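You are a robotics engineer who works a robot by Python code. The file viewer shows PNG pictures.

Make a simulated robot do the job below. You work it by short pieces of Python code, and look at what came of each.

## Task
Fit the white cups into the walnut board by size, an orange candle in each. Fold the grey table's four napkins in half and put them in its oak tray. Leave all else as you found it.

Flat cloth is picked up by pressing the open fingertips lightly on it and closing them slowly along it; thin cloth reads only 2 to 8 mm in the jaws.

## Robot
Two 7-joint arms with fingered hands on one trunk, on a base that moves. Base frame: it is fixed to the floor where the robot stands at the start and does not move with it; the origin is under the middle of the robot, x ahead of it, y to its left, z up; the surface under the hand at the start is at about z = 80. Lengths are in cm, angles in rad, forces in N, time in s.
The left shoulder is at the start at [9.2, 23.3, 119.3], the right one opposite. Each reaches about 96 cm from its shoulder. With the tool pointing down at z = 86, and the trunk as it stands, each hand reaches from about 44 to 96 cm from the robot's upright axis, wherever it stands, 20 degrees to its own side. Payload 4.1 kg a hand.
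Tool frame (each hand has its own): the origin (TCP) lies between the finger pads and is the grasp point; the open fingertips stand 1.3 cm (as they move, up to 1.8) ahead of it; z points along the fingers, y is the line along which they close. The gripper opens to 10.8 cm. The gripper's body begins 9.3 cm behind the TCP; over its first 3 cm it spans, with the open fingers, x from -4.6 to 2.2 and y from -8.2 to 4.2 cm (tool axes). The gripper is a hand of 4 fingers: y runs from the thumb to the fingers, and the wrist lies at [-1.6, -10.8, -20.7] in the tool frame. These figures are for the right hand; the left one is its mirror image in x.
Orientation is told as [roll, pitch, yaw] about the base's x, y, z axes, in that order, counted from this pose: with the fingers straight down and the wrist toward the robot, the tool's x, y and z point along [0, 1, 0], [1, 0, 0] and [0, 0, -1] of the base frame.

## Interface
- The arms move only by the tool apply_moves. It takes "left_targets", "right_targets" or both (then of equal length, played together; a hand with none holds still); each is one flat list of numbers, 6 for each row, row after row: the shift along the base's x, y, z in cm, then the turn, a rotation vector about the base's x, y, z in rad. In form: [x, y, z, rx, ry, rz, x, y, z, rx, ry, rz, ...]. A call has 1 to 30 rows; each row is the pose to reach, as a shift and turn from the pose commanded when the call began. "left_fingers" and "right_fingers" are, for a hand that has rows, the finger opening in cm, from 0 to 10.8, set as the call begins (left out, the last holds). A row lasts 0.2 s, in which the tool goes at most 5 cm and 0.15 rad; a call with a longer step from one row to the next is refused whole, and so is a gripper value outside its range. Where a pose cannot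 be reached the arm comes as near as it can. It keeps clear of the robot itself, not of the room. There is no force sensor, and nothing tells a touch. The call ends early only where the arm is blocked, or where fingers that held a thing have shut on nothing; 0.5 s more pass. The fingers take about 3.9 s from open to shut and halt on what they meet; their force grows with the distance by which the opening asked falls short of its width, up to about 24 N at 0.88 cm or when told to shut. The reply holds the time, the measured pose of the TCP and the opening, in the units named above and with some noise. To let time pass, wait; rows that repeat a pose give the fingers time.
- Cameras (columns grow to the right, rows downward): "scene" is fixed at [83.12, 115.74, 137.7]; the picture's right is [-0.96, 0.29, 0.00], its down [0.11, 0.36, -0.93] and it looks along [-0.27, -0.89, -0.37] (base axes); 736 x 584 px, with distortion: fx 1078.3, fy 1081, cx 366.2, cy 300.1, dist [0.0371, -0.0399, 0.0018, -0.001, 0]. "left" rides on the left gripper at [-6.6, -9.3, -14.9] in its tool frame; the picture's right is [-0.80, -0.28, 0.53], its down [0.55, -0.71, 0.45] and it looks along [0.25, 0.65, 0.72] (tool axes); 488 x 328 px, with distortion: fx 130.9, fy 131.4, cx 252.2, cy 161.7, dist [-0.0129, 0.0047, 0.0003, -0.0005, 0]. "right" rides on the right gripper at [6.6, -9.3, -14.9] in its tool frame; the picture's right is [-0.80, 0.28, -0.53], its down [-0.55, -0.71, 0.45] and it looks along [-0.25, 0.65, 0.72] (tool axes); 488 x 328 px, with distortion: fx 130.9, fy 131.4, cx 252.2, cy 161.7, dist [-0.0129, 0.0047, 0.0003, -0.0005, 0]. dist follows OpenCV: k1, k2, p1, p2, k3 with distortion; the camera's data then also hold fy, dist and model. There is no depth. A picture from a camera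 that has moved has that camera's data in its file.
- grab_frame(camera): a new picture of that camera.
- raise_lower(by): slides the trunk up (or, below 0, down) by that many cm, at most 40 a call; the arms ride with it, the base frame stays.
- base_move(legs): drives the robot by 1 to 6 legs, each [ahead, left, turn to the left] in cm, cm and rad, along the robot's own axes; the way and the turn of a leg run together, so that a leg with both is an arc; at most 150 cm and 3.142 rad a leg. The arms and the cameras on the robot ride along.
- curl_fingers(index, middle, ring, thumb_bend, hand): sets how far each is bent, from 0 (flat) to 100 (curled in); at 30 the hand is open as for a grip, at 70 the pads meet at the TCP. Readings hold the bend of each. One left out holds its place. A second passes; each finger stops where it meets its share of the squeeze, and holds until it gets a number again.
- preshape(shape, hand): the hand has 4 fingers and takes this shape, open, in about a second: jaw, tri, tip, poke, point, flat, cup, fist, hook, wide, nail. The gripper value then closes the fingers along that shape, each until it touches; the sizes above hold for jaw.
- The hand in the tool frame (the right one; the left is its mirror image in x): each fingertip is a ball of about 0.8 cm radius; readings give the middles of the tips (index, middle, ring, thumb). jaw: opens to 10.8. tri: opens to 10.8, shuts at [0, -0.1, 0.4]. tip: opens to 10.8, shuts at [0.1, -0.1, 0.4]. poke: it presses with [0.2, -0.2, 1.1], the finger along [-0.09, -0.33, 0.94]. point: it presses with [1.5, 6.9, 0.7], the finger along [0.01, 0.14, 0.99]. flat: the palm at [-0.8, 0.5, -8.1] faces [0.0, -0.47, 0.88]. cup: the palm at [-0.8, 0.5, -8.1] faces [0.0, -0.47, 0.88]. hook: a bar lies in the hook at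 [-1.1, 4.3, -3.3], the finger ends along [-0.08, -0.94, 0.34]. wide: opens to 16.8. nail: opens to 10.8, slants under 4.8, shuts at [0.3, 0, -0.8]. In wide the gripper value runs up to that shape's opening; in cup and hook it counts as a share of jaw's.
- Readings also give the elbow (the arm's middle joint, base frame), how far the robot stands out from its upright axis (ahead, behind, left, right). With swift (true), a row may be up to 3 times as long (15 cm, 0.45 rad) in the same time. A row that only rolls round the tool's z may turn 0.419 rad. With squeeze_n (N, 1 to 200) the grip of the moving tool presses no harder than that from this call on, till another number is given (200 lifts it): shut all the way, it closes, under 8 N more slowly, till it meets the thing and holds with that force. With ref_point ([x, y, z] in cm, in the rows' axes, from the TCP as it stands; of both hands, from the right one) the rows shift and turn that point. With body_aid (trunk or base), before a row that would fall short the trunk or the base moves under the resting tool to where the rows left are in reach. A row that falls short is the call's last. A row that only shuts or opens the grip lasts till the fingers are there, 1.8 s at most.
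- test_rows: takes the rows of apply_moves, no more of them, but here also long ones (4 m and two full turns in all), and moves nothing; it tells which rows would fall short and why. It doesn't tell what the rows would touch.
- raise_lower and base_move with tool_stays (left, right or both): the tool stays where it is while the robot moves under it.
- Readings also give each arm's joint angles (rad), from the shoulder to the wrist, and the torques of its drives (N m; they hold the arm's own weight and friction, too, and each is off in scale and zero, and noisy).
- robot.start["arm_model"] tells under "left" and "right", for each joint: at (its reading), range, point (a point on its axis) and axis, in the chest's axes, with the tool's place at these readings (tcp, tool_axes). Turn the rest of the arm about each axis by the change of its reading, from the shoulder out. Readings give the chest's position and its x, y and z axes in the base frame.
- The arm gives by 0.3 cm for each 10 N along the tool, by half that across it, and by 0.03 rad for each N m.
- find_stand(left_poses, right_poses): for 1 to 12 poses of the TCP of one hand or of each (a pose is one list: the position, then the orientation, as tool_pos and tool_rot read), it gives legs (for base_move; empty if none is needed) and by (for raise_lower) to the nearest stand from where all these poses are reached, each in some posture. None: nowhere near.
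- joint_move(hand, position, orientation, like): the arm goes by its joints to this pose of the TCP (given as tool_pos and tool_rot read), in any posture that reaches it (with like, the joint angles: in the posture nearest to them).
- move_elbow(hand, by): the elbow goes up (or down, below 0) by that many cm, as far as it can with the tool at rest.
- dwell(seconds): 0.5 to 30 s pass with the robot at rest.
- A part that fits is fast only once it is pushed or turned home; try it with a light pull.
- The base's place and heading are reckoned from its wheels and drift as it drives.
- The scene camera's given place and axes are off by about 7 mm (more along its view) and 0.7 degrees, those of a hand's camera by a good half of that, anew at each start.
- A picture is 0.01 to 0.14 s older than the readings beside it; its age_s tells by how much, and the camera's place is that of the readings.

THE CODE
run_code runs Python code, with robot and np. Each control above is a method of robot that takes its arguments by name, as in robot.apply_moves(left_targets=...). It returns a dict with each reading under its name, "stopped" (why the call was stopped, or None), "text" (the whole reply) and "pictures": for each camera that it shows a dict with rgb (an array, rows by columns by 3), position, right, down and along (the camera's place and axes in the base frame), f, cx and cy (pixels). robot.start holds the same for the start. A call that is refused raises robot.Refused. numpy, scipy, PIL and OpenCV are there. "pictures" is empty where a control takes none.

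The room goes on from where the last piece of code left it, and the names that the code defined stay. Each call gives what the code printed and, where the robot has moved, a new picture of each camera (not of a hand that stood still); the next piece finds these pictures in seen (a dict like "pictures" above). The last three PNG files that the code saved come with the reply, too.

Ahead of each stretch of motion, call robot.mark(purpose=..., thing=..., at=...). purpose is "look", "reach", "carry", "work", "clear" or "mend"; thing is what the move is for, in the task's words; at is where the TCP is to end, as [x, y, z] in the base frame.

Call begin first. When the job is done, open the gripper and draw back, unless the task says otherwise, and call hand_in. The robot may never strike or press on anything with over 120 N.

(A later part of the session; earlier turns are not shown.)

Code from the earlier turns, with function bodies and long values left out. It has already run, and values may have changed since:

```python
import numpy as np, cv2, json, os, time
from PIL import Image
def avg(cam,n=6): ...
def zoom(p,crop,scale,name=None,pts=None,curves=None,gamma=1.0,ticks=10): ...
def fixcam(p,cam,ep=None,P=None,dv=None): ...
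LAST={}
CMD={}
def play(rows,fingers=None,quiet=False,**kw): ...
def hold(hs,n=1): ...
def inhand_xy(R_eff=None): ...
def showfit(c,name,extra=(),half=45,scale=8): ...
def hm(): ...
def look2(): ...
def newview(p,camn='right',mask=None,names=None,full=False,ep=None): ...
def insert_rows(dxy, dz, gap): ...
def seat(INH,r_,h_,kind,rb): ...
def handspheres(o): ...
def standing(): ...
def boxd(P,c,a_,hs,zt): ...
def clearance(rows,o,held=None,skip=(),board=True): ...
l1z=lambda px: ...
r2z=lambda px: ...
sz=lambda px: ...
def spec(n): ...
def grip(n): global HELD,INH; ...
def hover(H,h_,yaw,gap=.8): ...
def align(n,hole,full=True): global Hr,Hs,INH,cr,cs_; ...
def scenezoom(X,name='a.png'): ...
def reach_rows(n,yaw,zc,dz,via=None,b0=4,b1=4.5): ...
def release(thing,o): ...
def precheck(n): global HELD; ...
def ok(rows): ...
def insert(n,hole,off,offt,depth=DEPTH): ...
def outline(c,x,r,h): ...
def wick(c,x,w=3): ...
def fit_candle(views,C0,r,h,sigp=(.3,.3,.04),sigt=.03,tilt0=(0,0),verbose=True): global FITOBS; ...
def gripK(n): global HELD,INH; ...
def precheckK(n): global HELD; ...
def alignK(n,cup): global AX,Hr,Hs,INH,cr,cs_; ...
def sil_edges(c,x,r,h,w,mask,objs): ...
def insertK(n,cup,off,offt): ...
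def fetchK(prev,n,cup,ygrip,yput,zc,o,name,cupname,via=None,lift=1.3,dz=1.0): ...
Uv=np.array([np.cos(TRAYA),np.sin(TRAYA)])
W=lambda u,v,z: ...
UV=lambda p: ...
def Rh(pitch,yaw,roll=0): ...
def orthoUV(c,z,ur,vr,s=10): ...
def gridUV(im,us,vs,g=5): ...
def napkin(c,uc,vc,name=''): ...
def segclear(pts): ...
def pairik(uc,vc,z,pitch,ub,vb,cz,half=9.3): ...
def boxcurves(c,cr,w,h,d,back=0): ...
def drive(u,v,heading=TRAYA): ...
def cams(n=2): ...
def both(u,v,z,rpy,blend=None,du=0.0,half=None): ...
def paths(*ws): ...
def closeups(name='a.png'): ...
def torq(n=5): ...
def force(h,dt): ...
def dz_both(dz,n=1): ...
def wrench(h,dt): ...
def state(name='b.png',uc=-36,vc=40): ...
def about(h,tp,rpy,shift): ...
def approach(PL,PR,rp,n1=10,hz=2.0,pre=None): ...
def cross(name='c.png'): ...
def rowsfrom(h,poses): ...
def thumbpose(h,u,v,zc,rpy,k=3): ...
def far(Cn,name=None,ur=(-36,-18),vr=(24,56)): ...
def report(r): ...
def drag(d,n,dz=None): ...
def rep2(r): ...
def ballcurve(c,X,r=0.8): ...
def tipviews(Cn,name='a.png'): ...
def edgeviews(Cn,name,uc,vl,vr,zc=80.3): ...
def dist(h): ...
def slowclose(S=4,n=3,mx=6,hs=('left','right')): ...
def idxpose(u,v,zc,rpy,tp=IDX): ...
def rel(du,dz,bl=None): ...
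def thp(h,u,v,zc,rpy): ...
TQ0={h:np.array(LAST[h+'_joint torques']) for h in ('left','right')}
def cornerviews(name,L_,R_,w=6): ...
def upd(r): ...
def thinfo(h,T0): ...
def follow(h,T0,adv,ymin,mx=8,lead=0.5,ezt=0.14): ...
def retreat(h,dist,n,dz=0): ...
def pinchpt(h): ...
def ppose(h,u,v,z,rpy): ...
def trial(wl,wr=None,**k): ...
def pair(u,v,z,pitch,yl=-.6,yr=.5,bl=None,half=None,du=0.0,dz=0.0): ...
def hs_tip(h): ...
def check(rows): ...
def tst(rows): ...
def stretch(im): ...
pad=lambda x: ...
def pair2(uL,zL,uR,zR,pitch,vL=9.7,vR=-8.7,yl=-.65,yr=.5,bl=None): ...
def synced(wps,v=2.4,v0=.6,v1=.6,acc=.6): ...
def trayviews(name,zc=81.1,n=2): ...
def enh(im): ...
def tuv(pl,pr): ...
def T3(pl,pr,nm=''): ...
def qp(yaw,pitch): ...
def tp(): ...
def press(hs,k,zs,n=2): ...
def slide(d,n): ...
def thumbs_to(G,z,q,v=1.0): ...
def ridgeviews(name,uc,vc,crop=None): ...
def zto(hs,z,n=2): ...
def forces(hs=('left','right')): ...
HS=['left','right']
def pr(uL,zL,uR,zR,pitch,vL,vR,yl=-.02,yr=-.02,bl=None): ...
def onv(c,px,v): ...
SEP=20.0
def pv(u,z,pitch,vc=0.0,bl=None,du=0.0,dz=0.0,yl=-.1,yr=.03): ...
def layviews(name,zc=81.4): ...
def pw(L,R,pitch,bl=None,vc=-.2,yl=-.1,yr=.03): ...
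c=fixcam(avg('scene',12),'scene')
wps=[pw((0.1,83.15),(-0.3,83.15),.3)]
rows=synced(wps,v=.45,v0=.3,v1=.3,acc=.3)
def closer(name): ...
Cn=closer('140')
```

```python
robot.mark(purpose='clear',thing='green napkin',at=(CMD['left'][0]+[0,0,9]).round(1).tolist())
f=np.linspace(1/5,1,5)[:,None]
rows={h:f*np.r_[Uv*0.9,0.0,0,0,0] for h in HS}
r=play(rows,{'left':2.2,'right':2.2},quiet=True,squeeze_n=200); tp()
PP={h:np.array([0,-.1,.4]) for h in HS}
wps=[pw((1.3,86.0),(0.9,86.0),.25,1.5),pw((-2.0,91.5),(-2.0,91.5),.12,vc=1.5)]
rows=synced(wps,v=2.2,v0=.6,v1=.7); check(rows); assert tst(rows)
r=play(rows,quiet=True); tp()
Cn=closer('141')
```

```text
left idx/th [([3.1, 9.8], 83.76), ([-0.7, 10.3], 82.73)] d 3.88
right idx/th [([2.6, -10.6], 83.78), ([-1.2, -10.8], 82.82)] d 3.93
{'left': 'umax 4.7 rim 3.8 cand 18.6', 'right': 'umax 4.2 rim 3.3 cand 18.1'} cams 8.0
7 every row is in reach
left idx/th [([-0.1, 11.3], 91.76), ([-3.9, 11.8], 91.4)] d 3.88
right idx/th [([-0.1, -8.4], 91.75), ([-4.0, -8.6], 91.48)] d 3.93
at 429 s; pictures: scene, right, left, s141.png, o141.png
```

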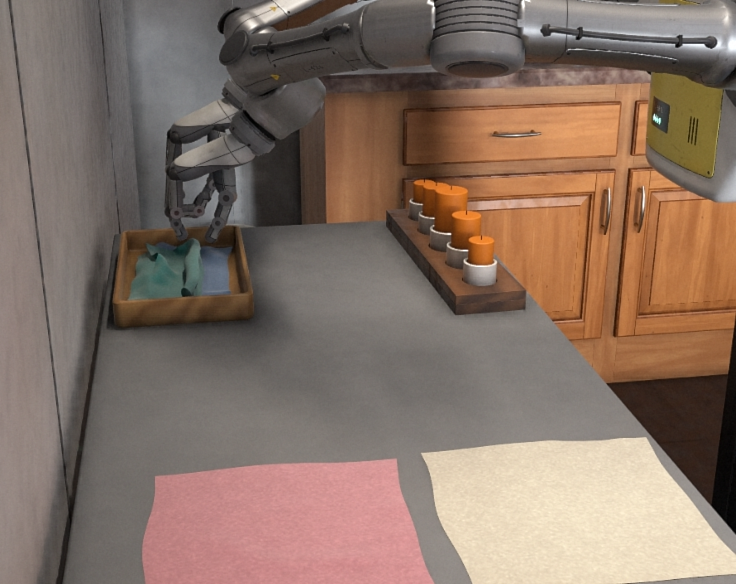

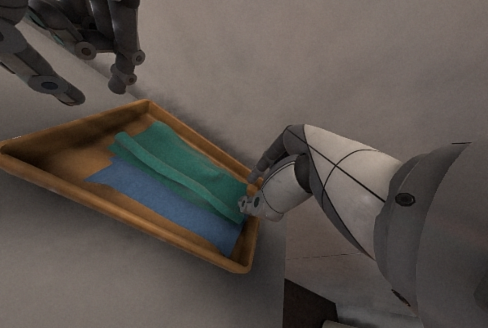

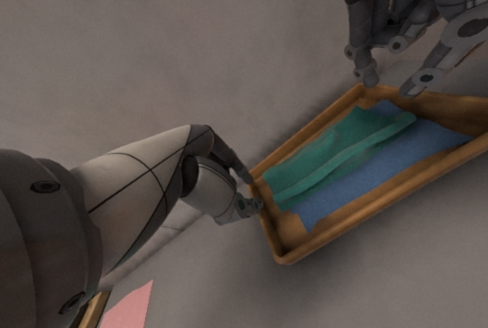

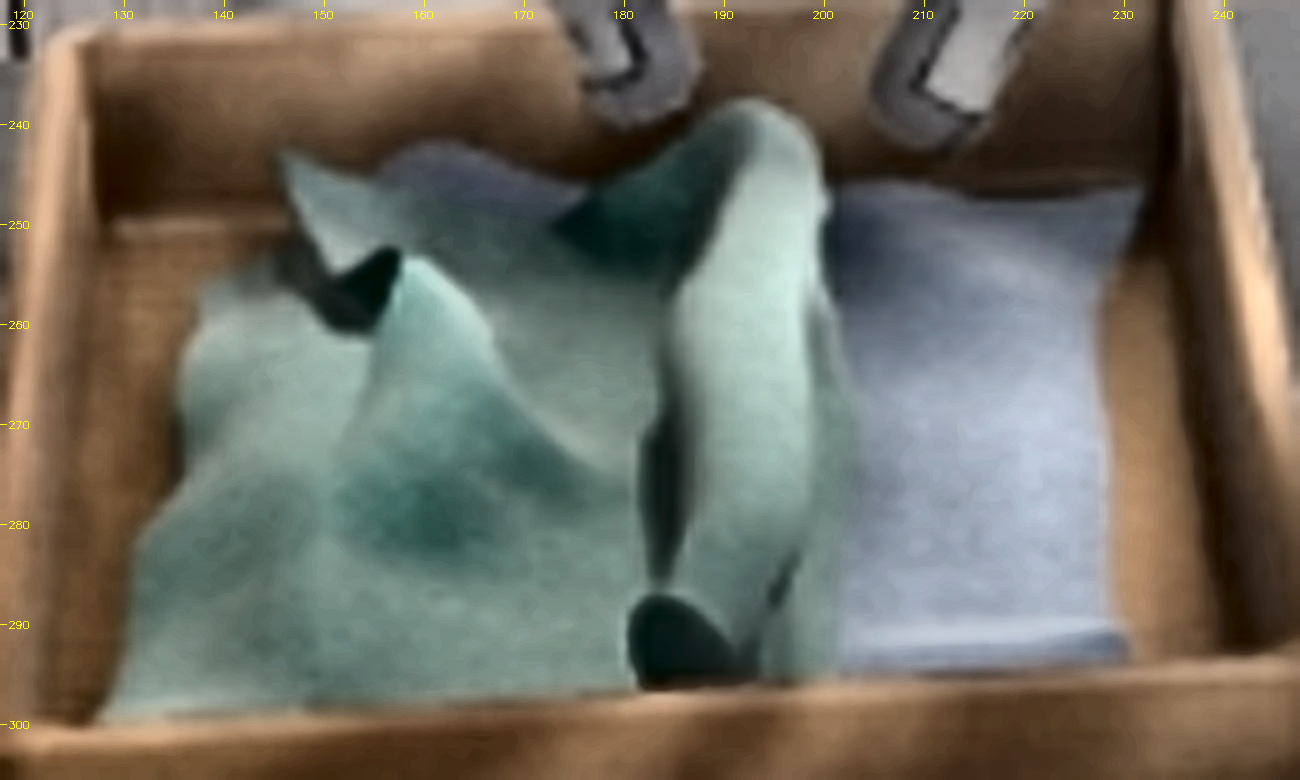

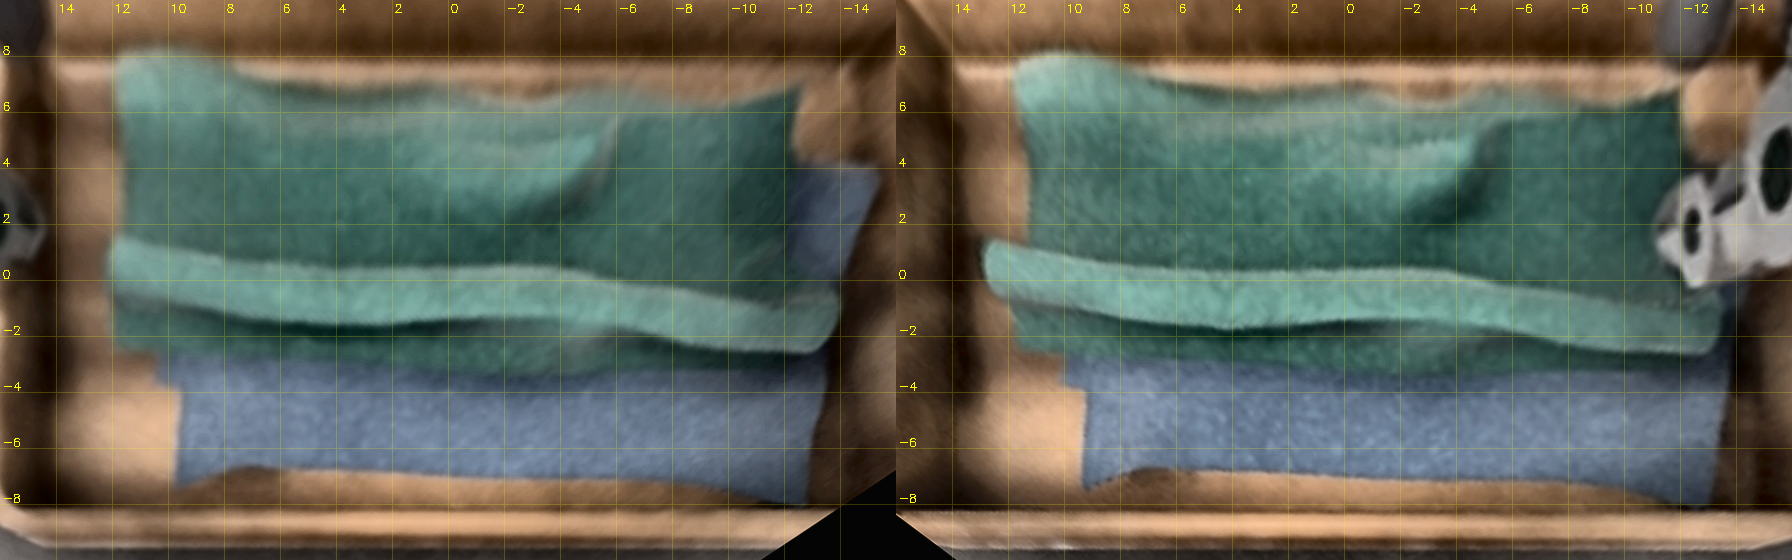

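```python
def pz(uL,uR,z,pitch,bl=None,hv=8.0,vc=-.3): return pair2(uL,z,uR,z,pitch,vL=vc+hv,vR=vc-hv,yl=-.25,yr=.15,bl=bl)
wps=[pz(2.6,2.0,86.5,.15,2),pz(2.5,1.9,83.3,.15,1),pz(-0.5,-1.2,82.95,.12,1),pz(-3.2,-3.8,82.7,.1)]
rows=synced(wps,v=1.3,v0=.7,v1=.4); check(rows); assert tst(rows)
robot.mark(purpose='work',thing='green napkin',at=wps[-1]['left'][0].round(1).tolist())
r=play(rows,{'left':0,'right':0},quiet=True,squeeze_n=6.5); tp()
Cn=closer('142')
```

```text
{'left': 'umax 6.9 rim 1.8 cand 18.8', 'right': 'umax 6.1 rim 1.3 cand 17.9'} cams 6.7
14 every row is in reach
left idx/th [([-2.8, 7.5], 82.8), ([-3.8, 7.8], 82.55)] d 1.05
right idx/th [([-3.5, -8.0], 82.81), ([-4.5, -8.4], 82.81)] d 1.10
at 433 s; pictures: scene, right, left, s142.png, o142.png
```

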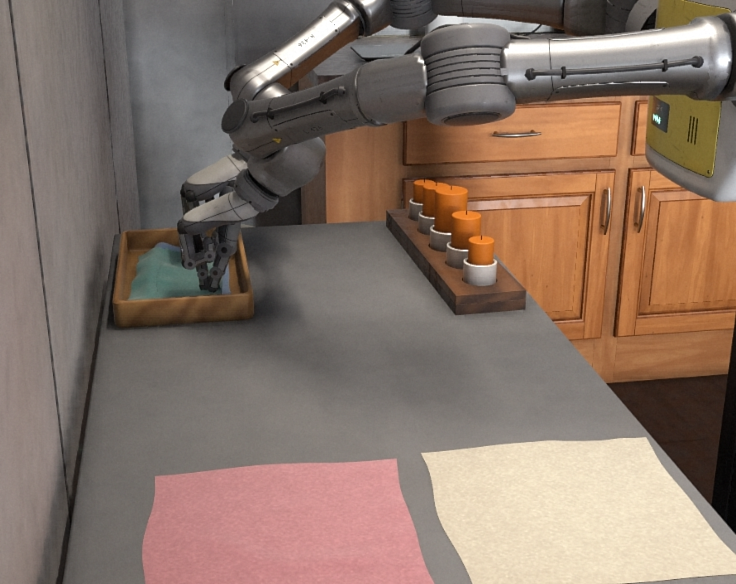

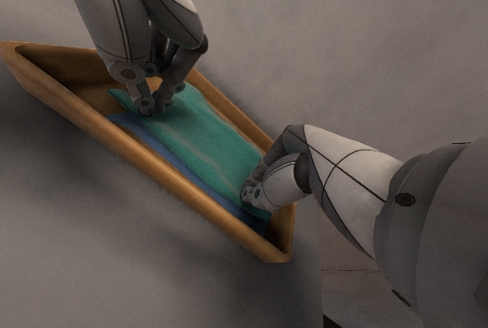

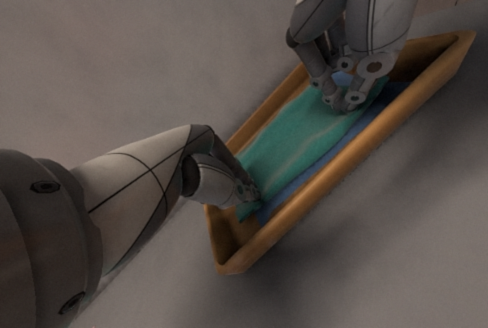

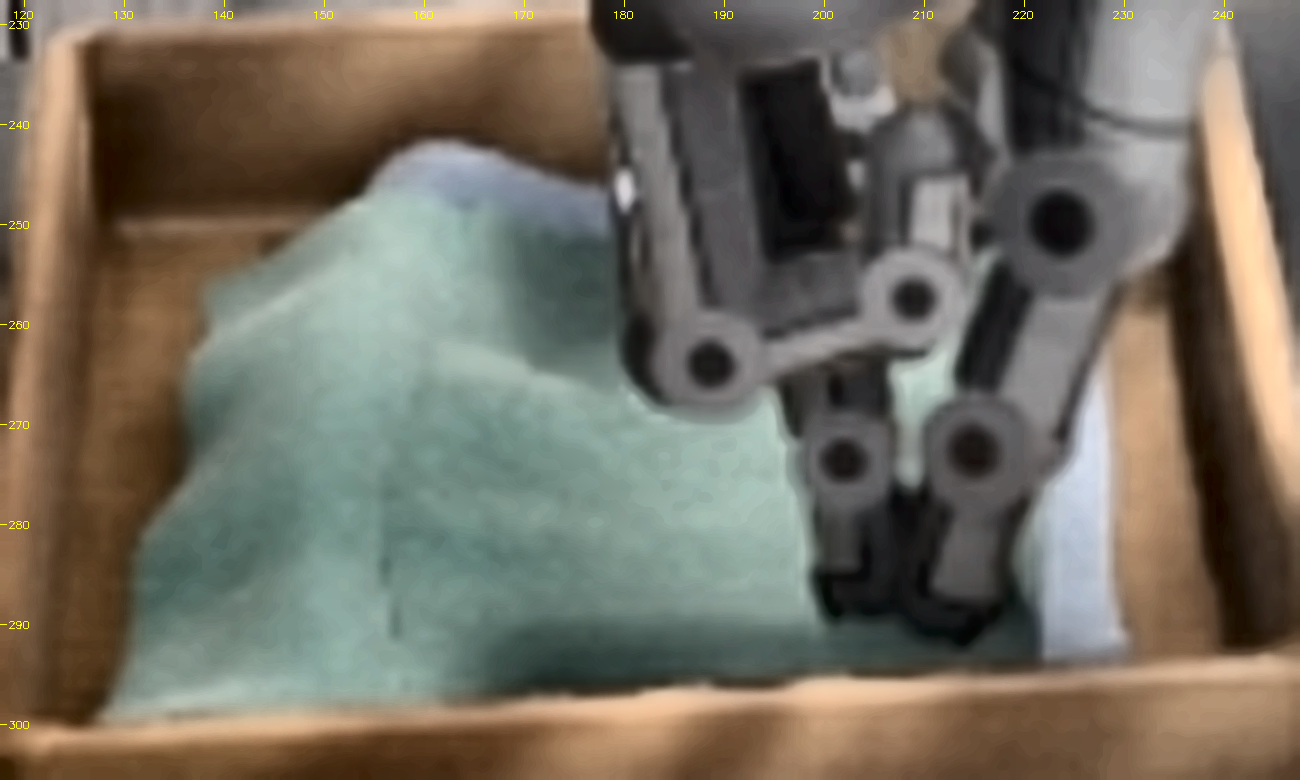

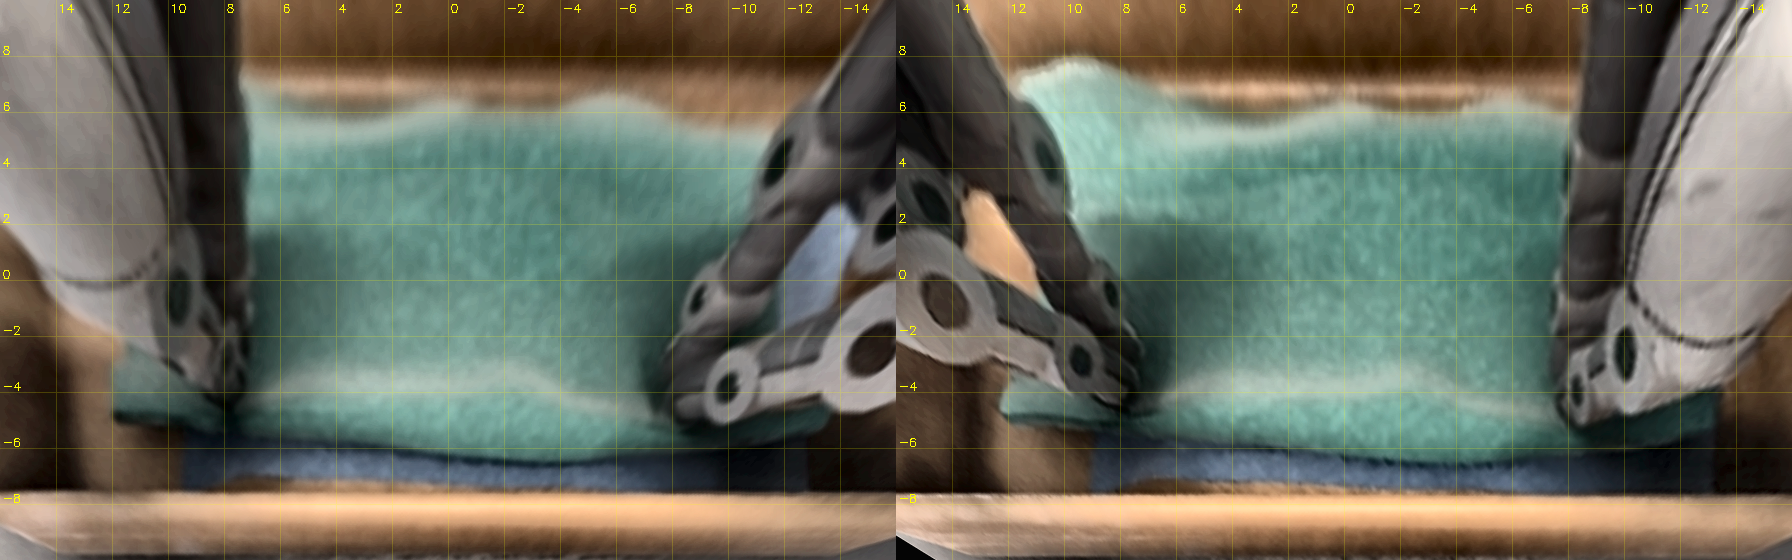

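```python
def pq(uL,uR,z,pitch,bl=None,vL=9.7,vR=-10.2,yl=-.1,yr=.03): return pair2(uL,z,uR,z,pitch,vL=vL,vR=vR,yl=yl,yr=yr,bl=bl)
wps=[pz(-3.1,-3.6,84.6,.08,1),pq(-3.1,-3.3,85.2,-.03)]
rows=synced(wps,v=.9,v0=.6,v1=.4); check(rows); assert tst(rows)
robot.mark(purpose='mend',thing='green napkin',at=wps[-1]['left'][0].round(1).tolist())
r=play(rows,{'left':4.6,'right':4.6},quiet=True,squeeze_n=200); tp()
Cn=closer('143')
```

```text
{'left': 'umax 2.3 rim 2.4 cand 19.4', 'right': 'umax 2.0 rim 2.0 cand 18.6'} cams 6.7
9 every row is in reach
left idx/th [([0.0, 9.4], 85.05), ([-6.2, 10.4], 85.43)] d 6.27
right idx/th [([-0.2, -9.9], 85.11), ([-6.4, -10.5], 85.41)] d 6.21
at 437 s; pictures: scene, right, left, s143.png, o143.png
```

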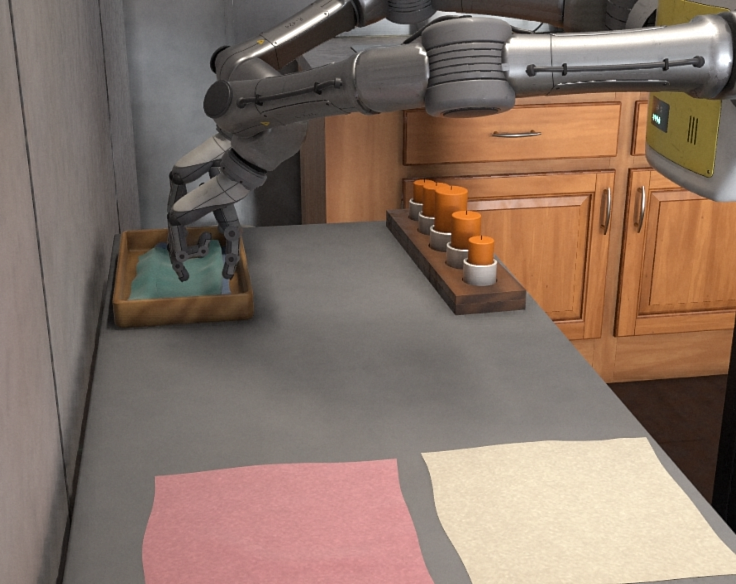

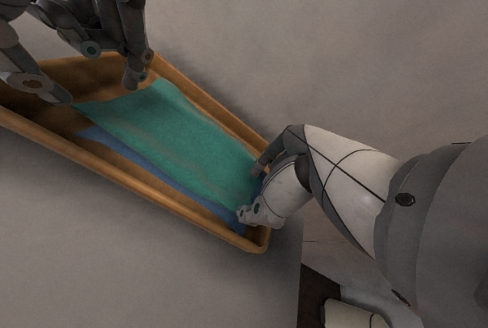

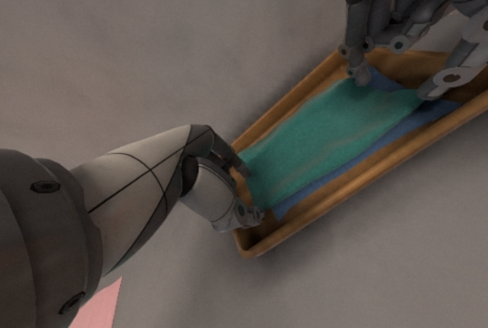

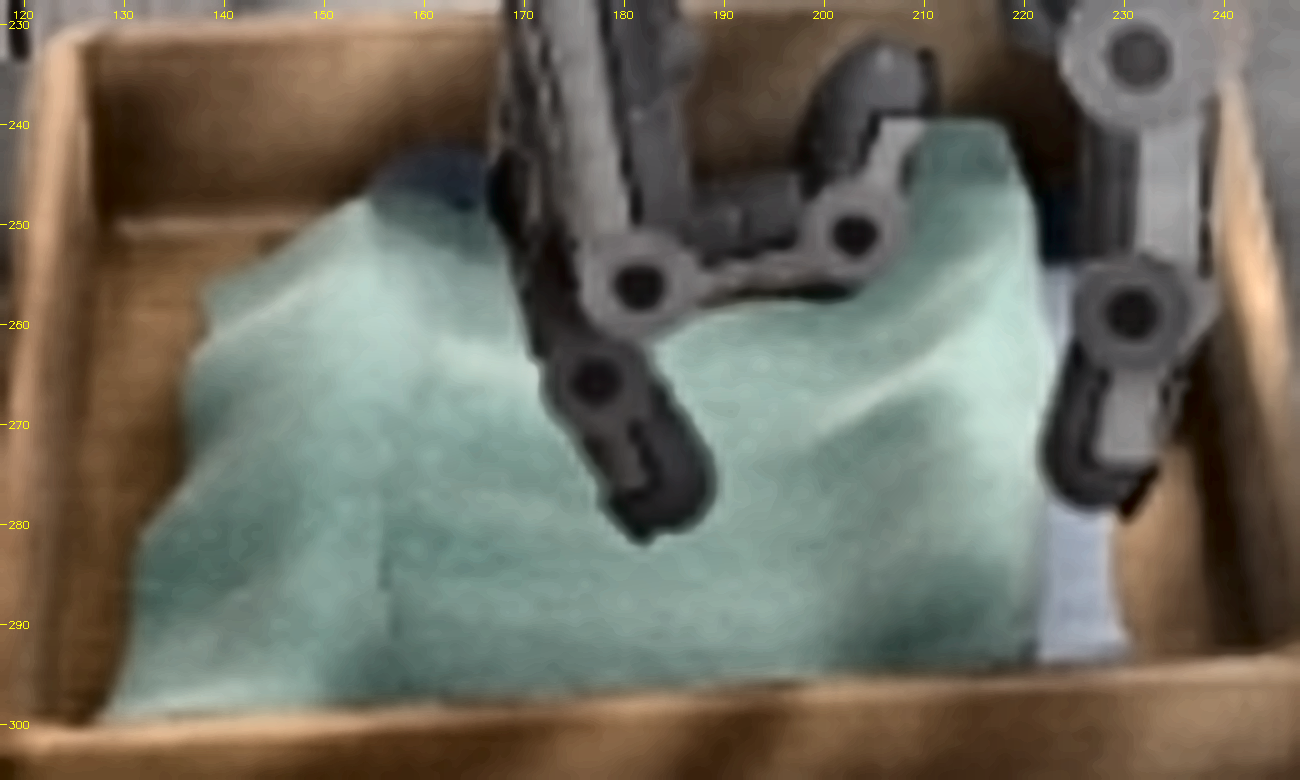

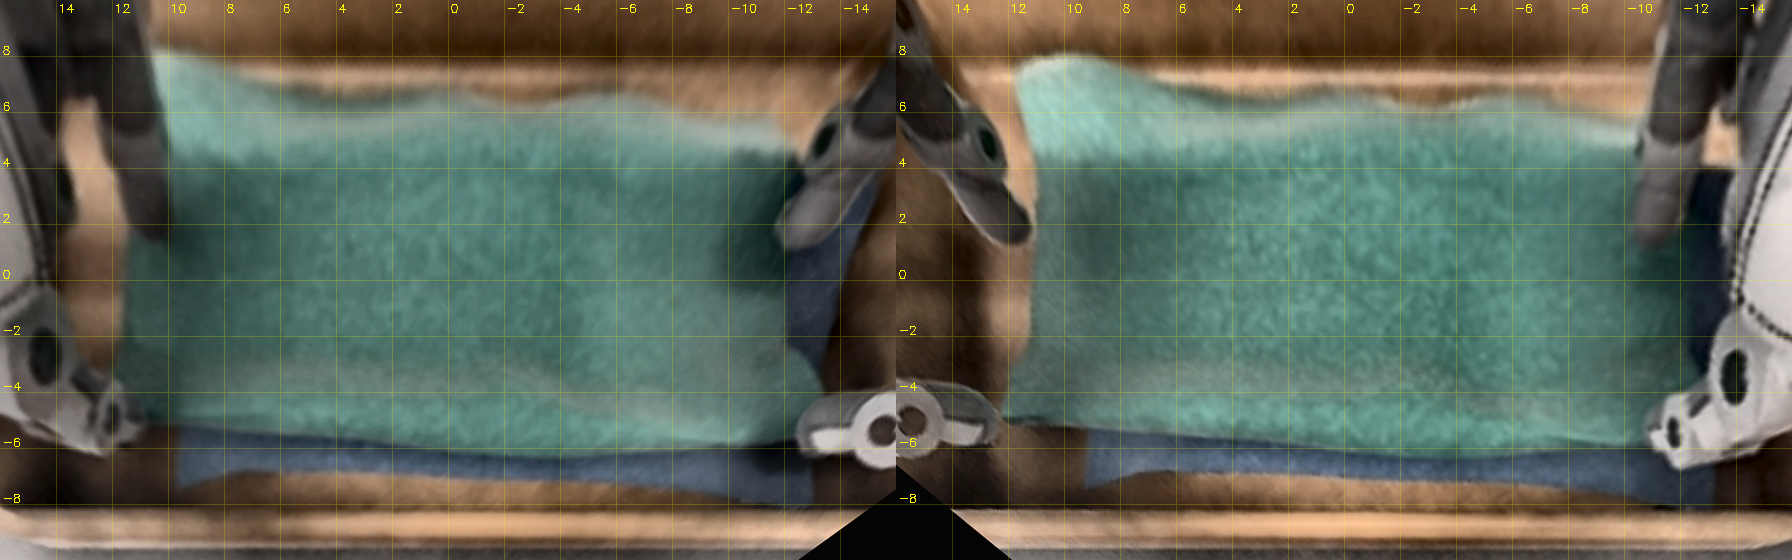

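```python
wps=[pq(-3.25,-3.45,82.25,.04)]
rows=synced(wps,v=.8,v0=.6,v1=.3); assert tst(rows)
for h in HS: TQ0[h]=np.array(LAST[h+'_joint torques'])
r=play(rows,quiet=True); tp(); forces()
f=np.array([0,.2,.6,1])[:,None]
rows={'left':f*np.r_[Uv*-.1,0,0,0,0],'right':f*np.r_[Uv*-.5,0,0,0,0]}
r=play(rows,{'left':1.6,'right':1.6},quiet=True,squeeze_n=6.5); tp(); forces()
Cn=closer('144'); tipviews({k:Cn[k] for k in HS},'a144.png')
```

```text
4 every row is in reach
left idx/th [([-0.2, 9.4], 82.3), ([-6.4, 10.4], 82.22)] d 6.27
right idx/th [([-0.4, -10.0], 82.37), ([-6.5, -10.5], 82.27)] d 6.21
   left ez 0.03 open 4.27 F [-0.6  0.4  1.6]
   right ez -0.02 open 4.71 F [-2.1  0.1  2.5]
left idx/th [([-1.8, 9.5], 82.31), ([-4.9, 10.0], 82.26)] d 3.09
right idx/th [([-2.8, -10.0], 82.38), ([-5.2, -10.1], 82.33)] d 2.35
   left ez -0.02 open 1.41 F [-0.1  0.1 -0.3]
   right ez -0.01 open 1.09 F [-2.5  0.7  3.2]
at 441 s; pictures: scene, right, left, s144.png, o144.png, a144.png
```

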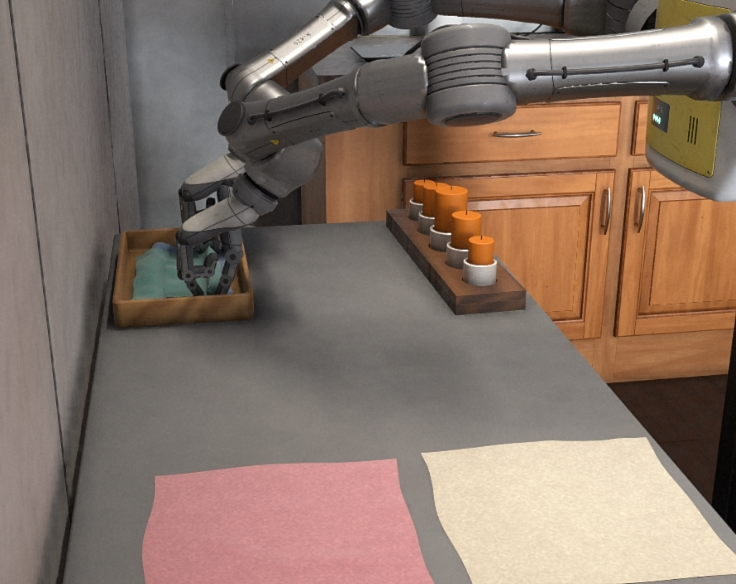

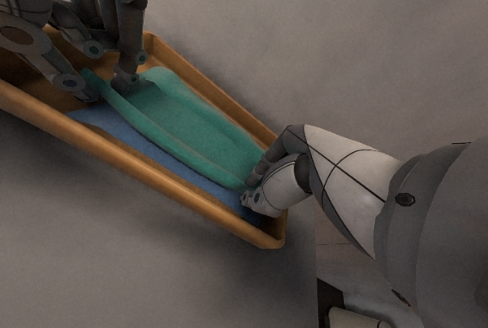

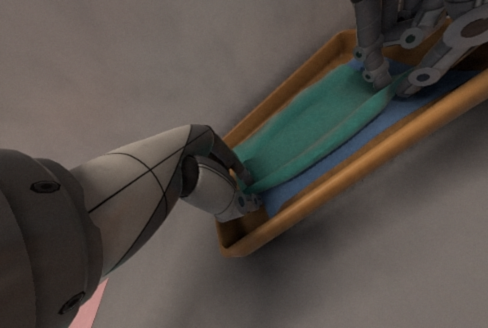

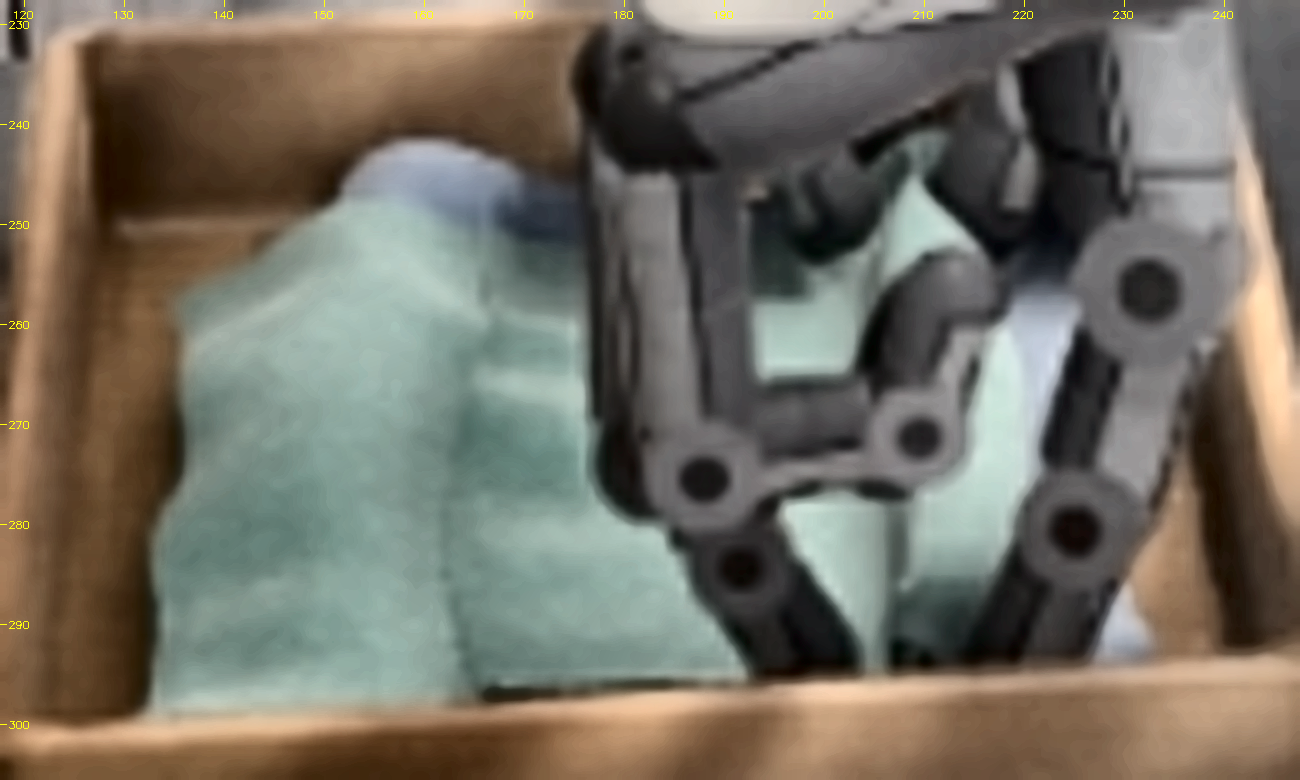

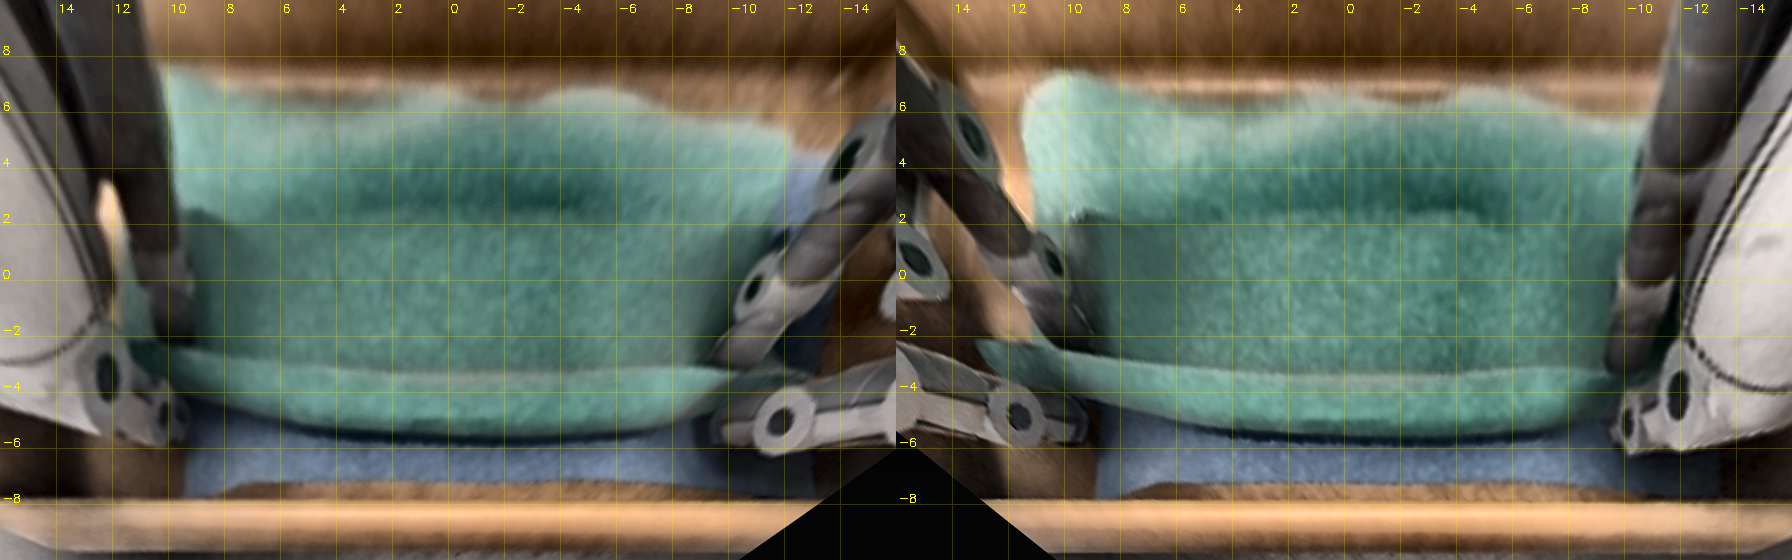

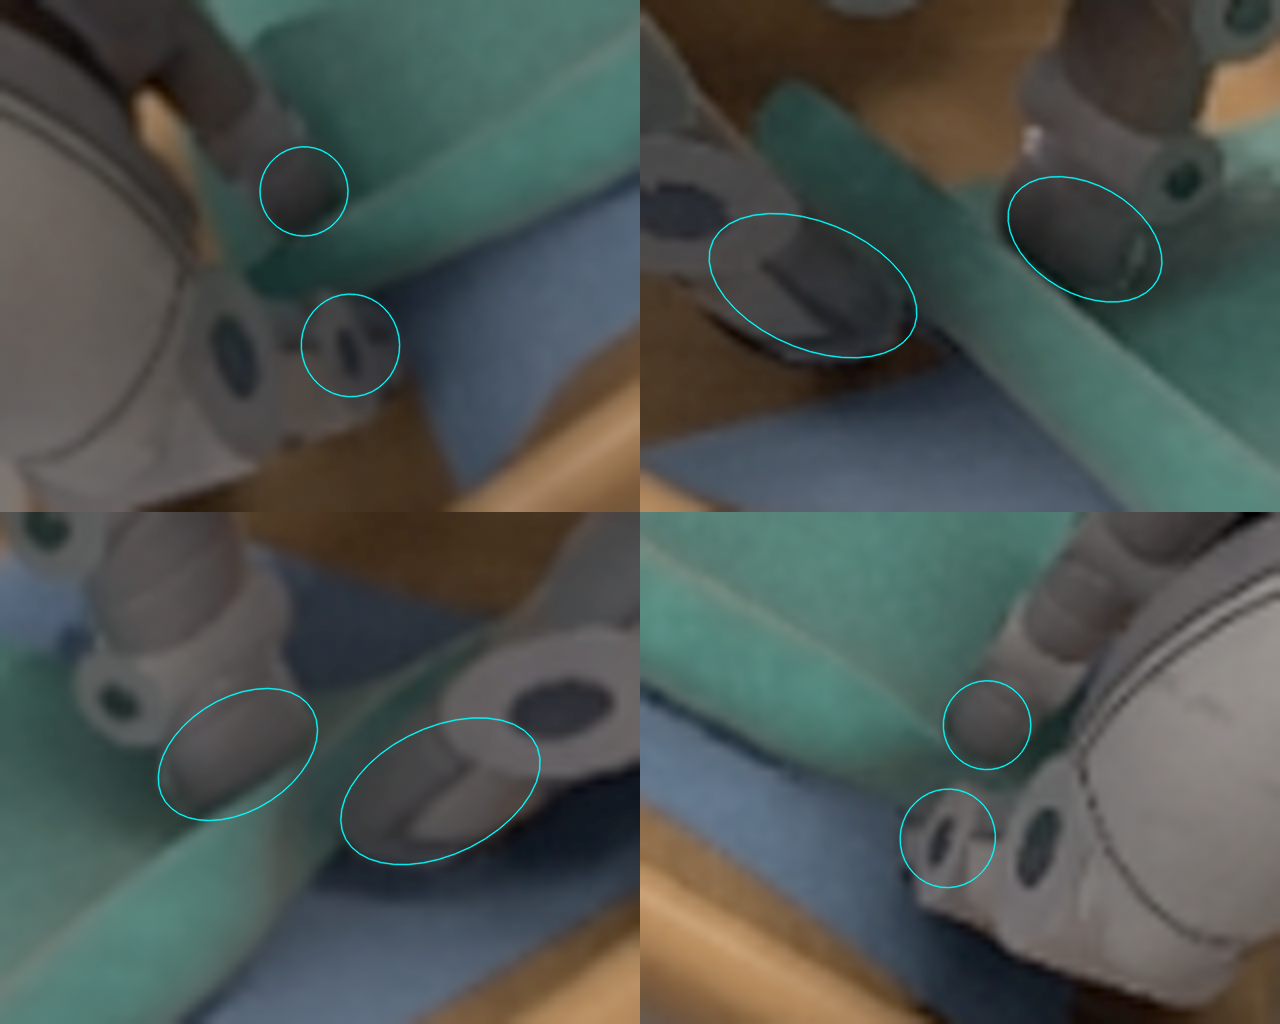

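```python
r=play(hold(HS,3),{'left':0,'right':0},quiet=True,squeeze_n=6.5); tp()
assert min(dist('left'),dist('right'))>1.3
PP={h:pinchpt(h) for h in HS}; SEP=19.9
wps=[pw((-2.6,85.0),(-3.0,85.0),.1,1.5),pw((0.8,90.6),(0.5,90.6),.33,2.5),pw((4.6,92.0),(4.0,92.0),.45)]
rows=synced(wps,v=1.5,v0=.4,v1=.4,acc=.45); check(rows); assert tst(rows)
robot.mark(purpose='work',thing='green napkin',at=wps[-1]['left'][0].round(1).tolist())
r=play(rows,quiet=True,squeeze_n=10); tp()
Cn=layviews('145')
c=fixcam(avg('scene',8),'scene'); Image.fromarray(enh(zoom(c,(108,205,198,306),10,None,gamma=.8,ticks=10))).save('z145.png')
```

```text
left idx/th [([-2.7, 9.4], 82.19), ([-4.2, 9.8], 82.13)] d 1.56
right idx/th [([-3.2, -10.0], 82.39), ([-4.9, -10.0], 82.4)] d 1.68
{'left': 'umax 7.1 rim 2.0 cand 19.5', 'right': 'umax 6.5 rim 1.5 cand 18.8'} cams 8.0
12 every row is in reach
left idx/th [([5.2, 9.6], 92.36), ([3.9, 10.0], 91.67)] d 1.52
right idx/th [([4.7, -10.1], 92.29), ([3.2, -10.2], 91.65)] d 1.58
at 446 s; pictures: scene, right, left, o145.png, s145.png, z145.png
```

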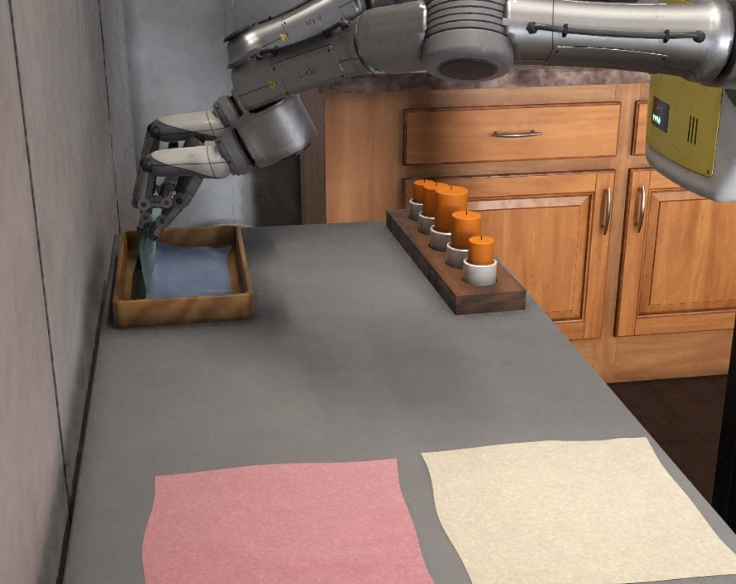

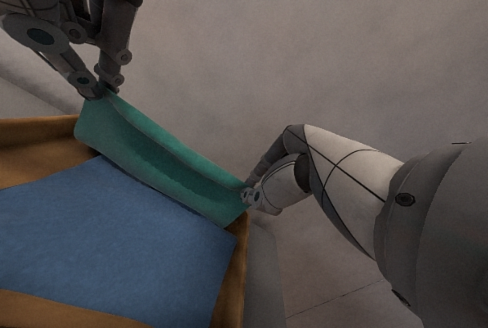

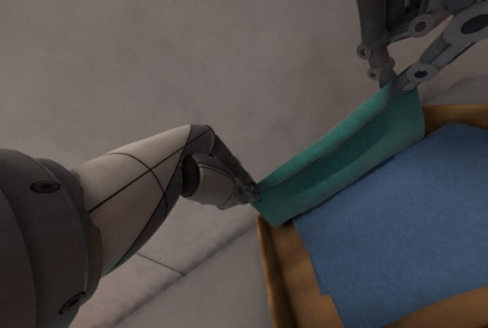

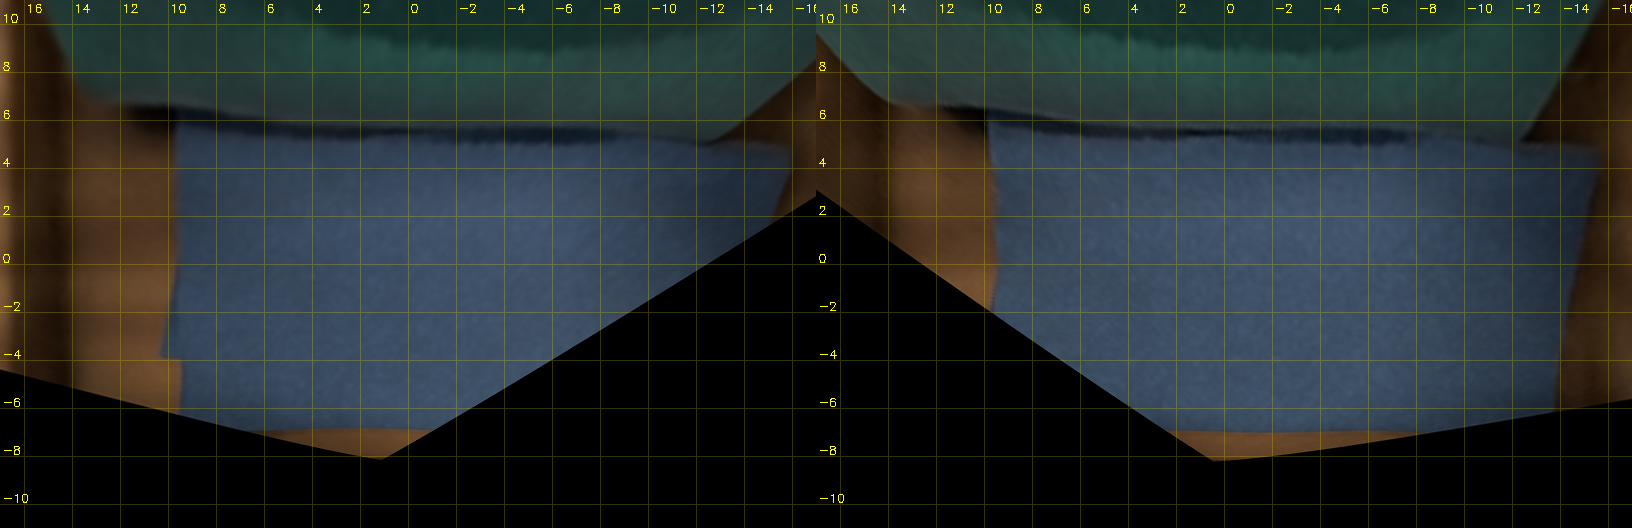

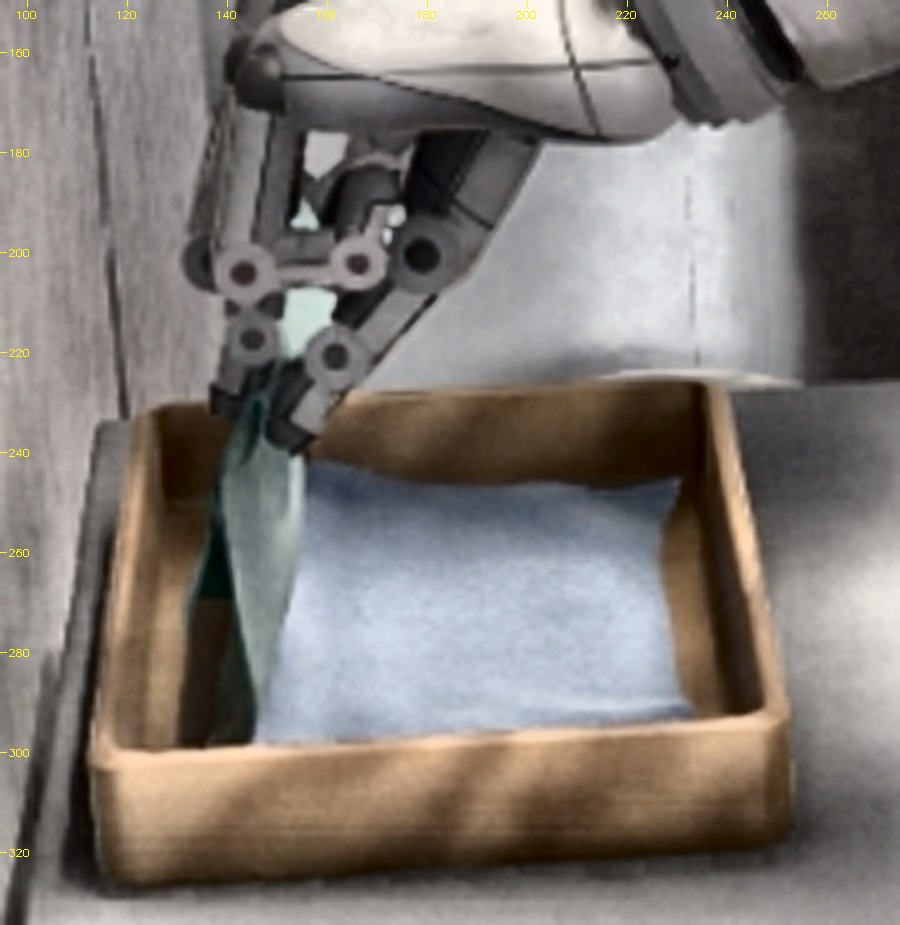

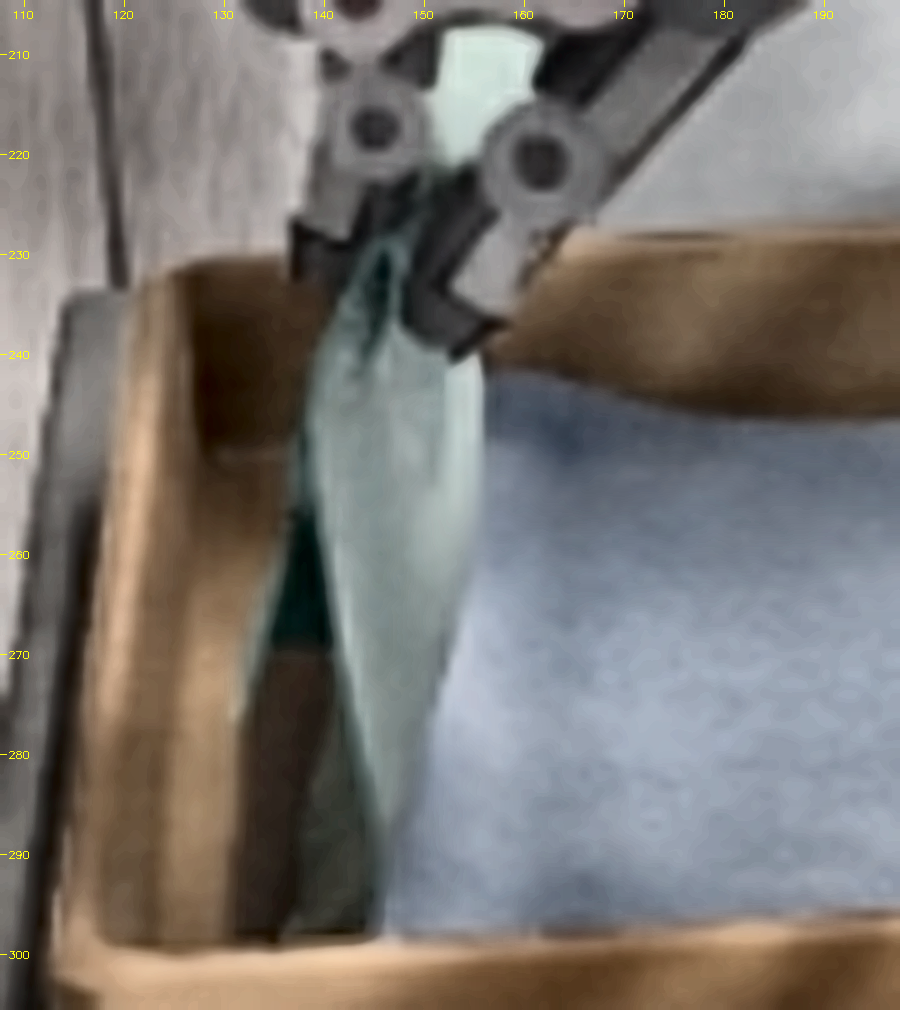

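```python
print('short L',onv(c,(131,277),12.0))
PP={h:pinchpt(h) for h in HS}
wps=[pw((0.8,89.0),(0.5,89.0),.45,1.0),pw((3.9,88.6),(3.7,88.6),.45)]
rows=synced(wps,v=1.1,v0=.5,v1=.4,acc=.45); check(rows); assert tst(rows)
r=play(rows,quiet=True); tp()
Cn=layviews('146')
c=fixcam(avg('scene',8),'scene'); Image.fromarray(enh(zoom(c,(108,205,198,306),10,None,gamma=.8,ticks=10))).save('z146.png')
```

```text
short L [ 6.87 12.   86.09]
{'left': 'umax 6.6 rim 5.5 cand 17.4', 'right': 'umax 6.1 rim 5.3 cand 16.9'} cams 8.2
8 every row is in reach
left idx/th [([4.5, 9.6], 88.97), ([3.2, 9.9], 88.28)] d 1.52
right idx/th [([4.3, -10.0], 88.88), ([2.8, -10.1], 88.24)] d 1.64
at 449 s; pictures: scene, right, left, o146.png, s146.png, z146.png
```

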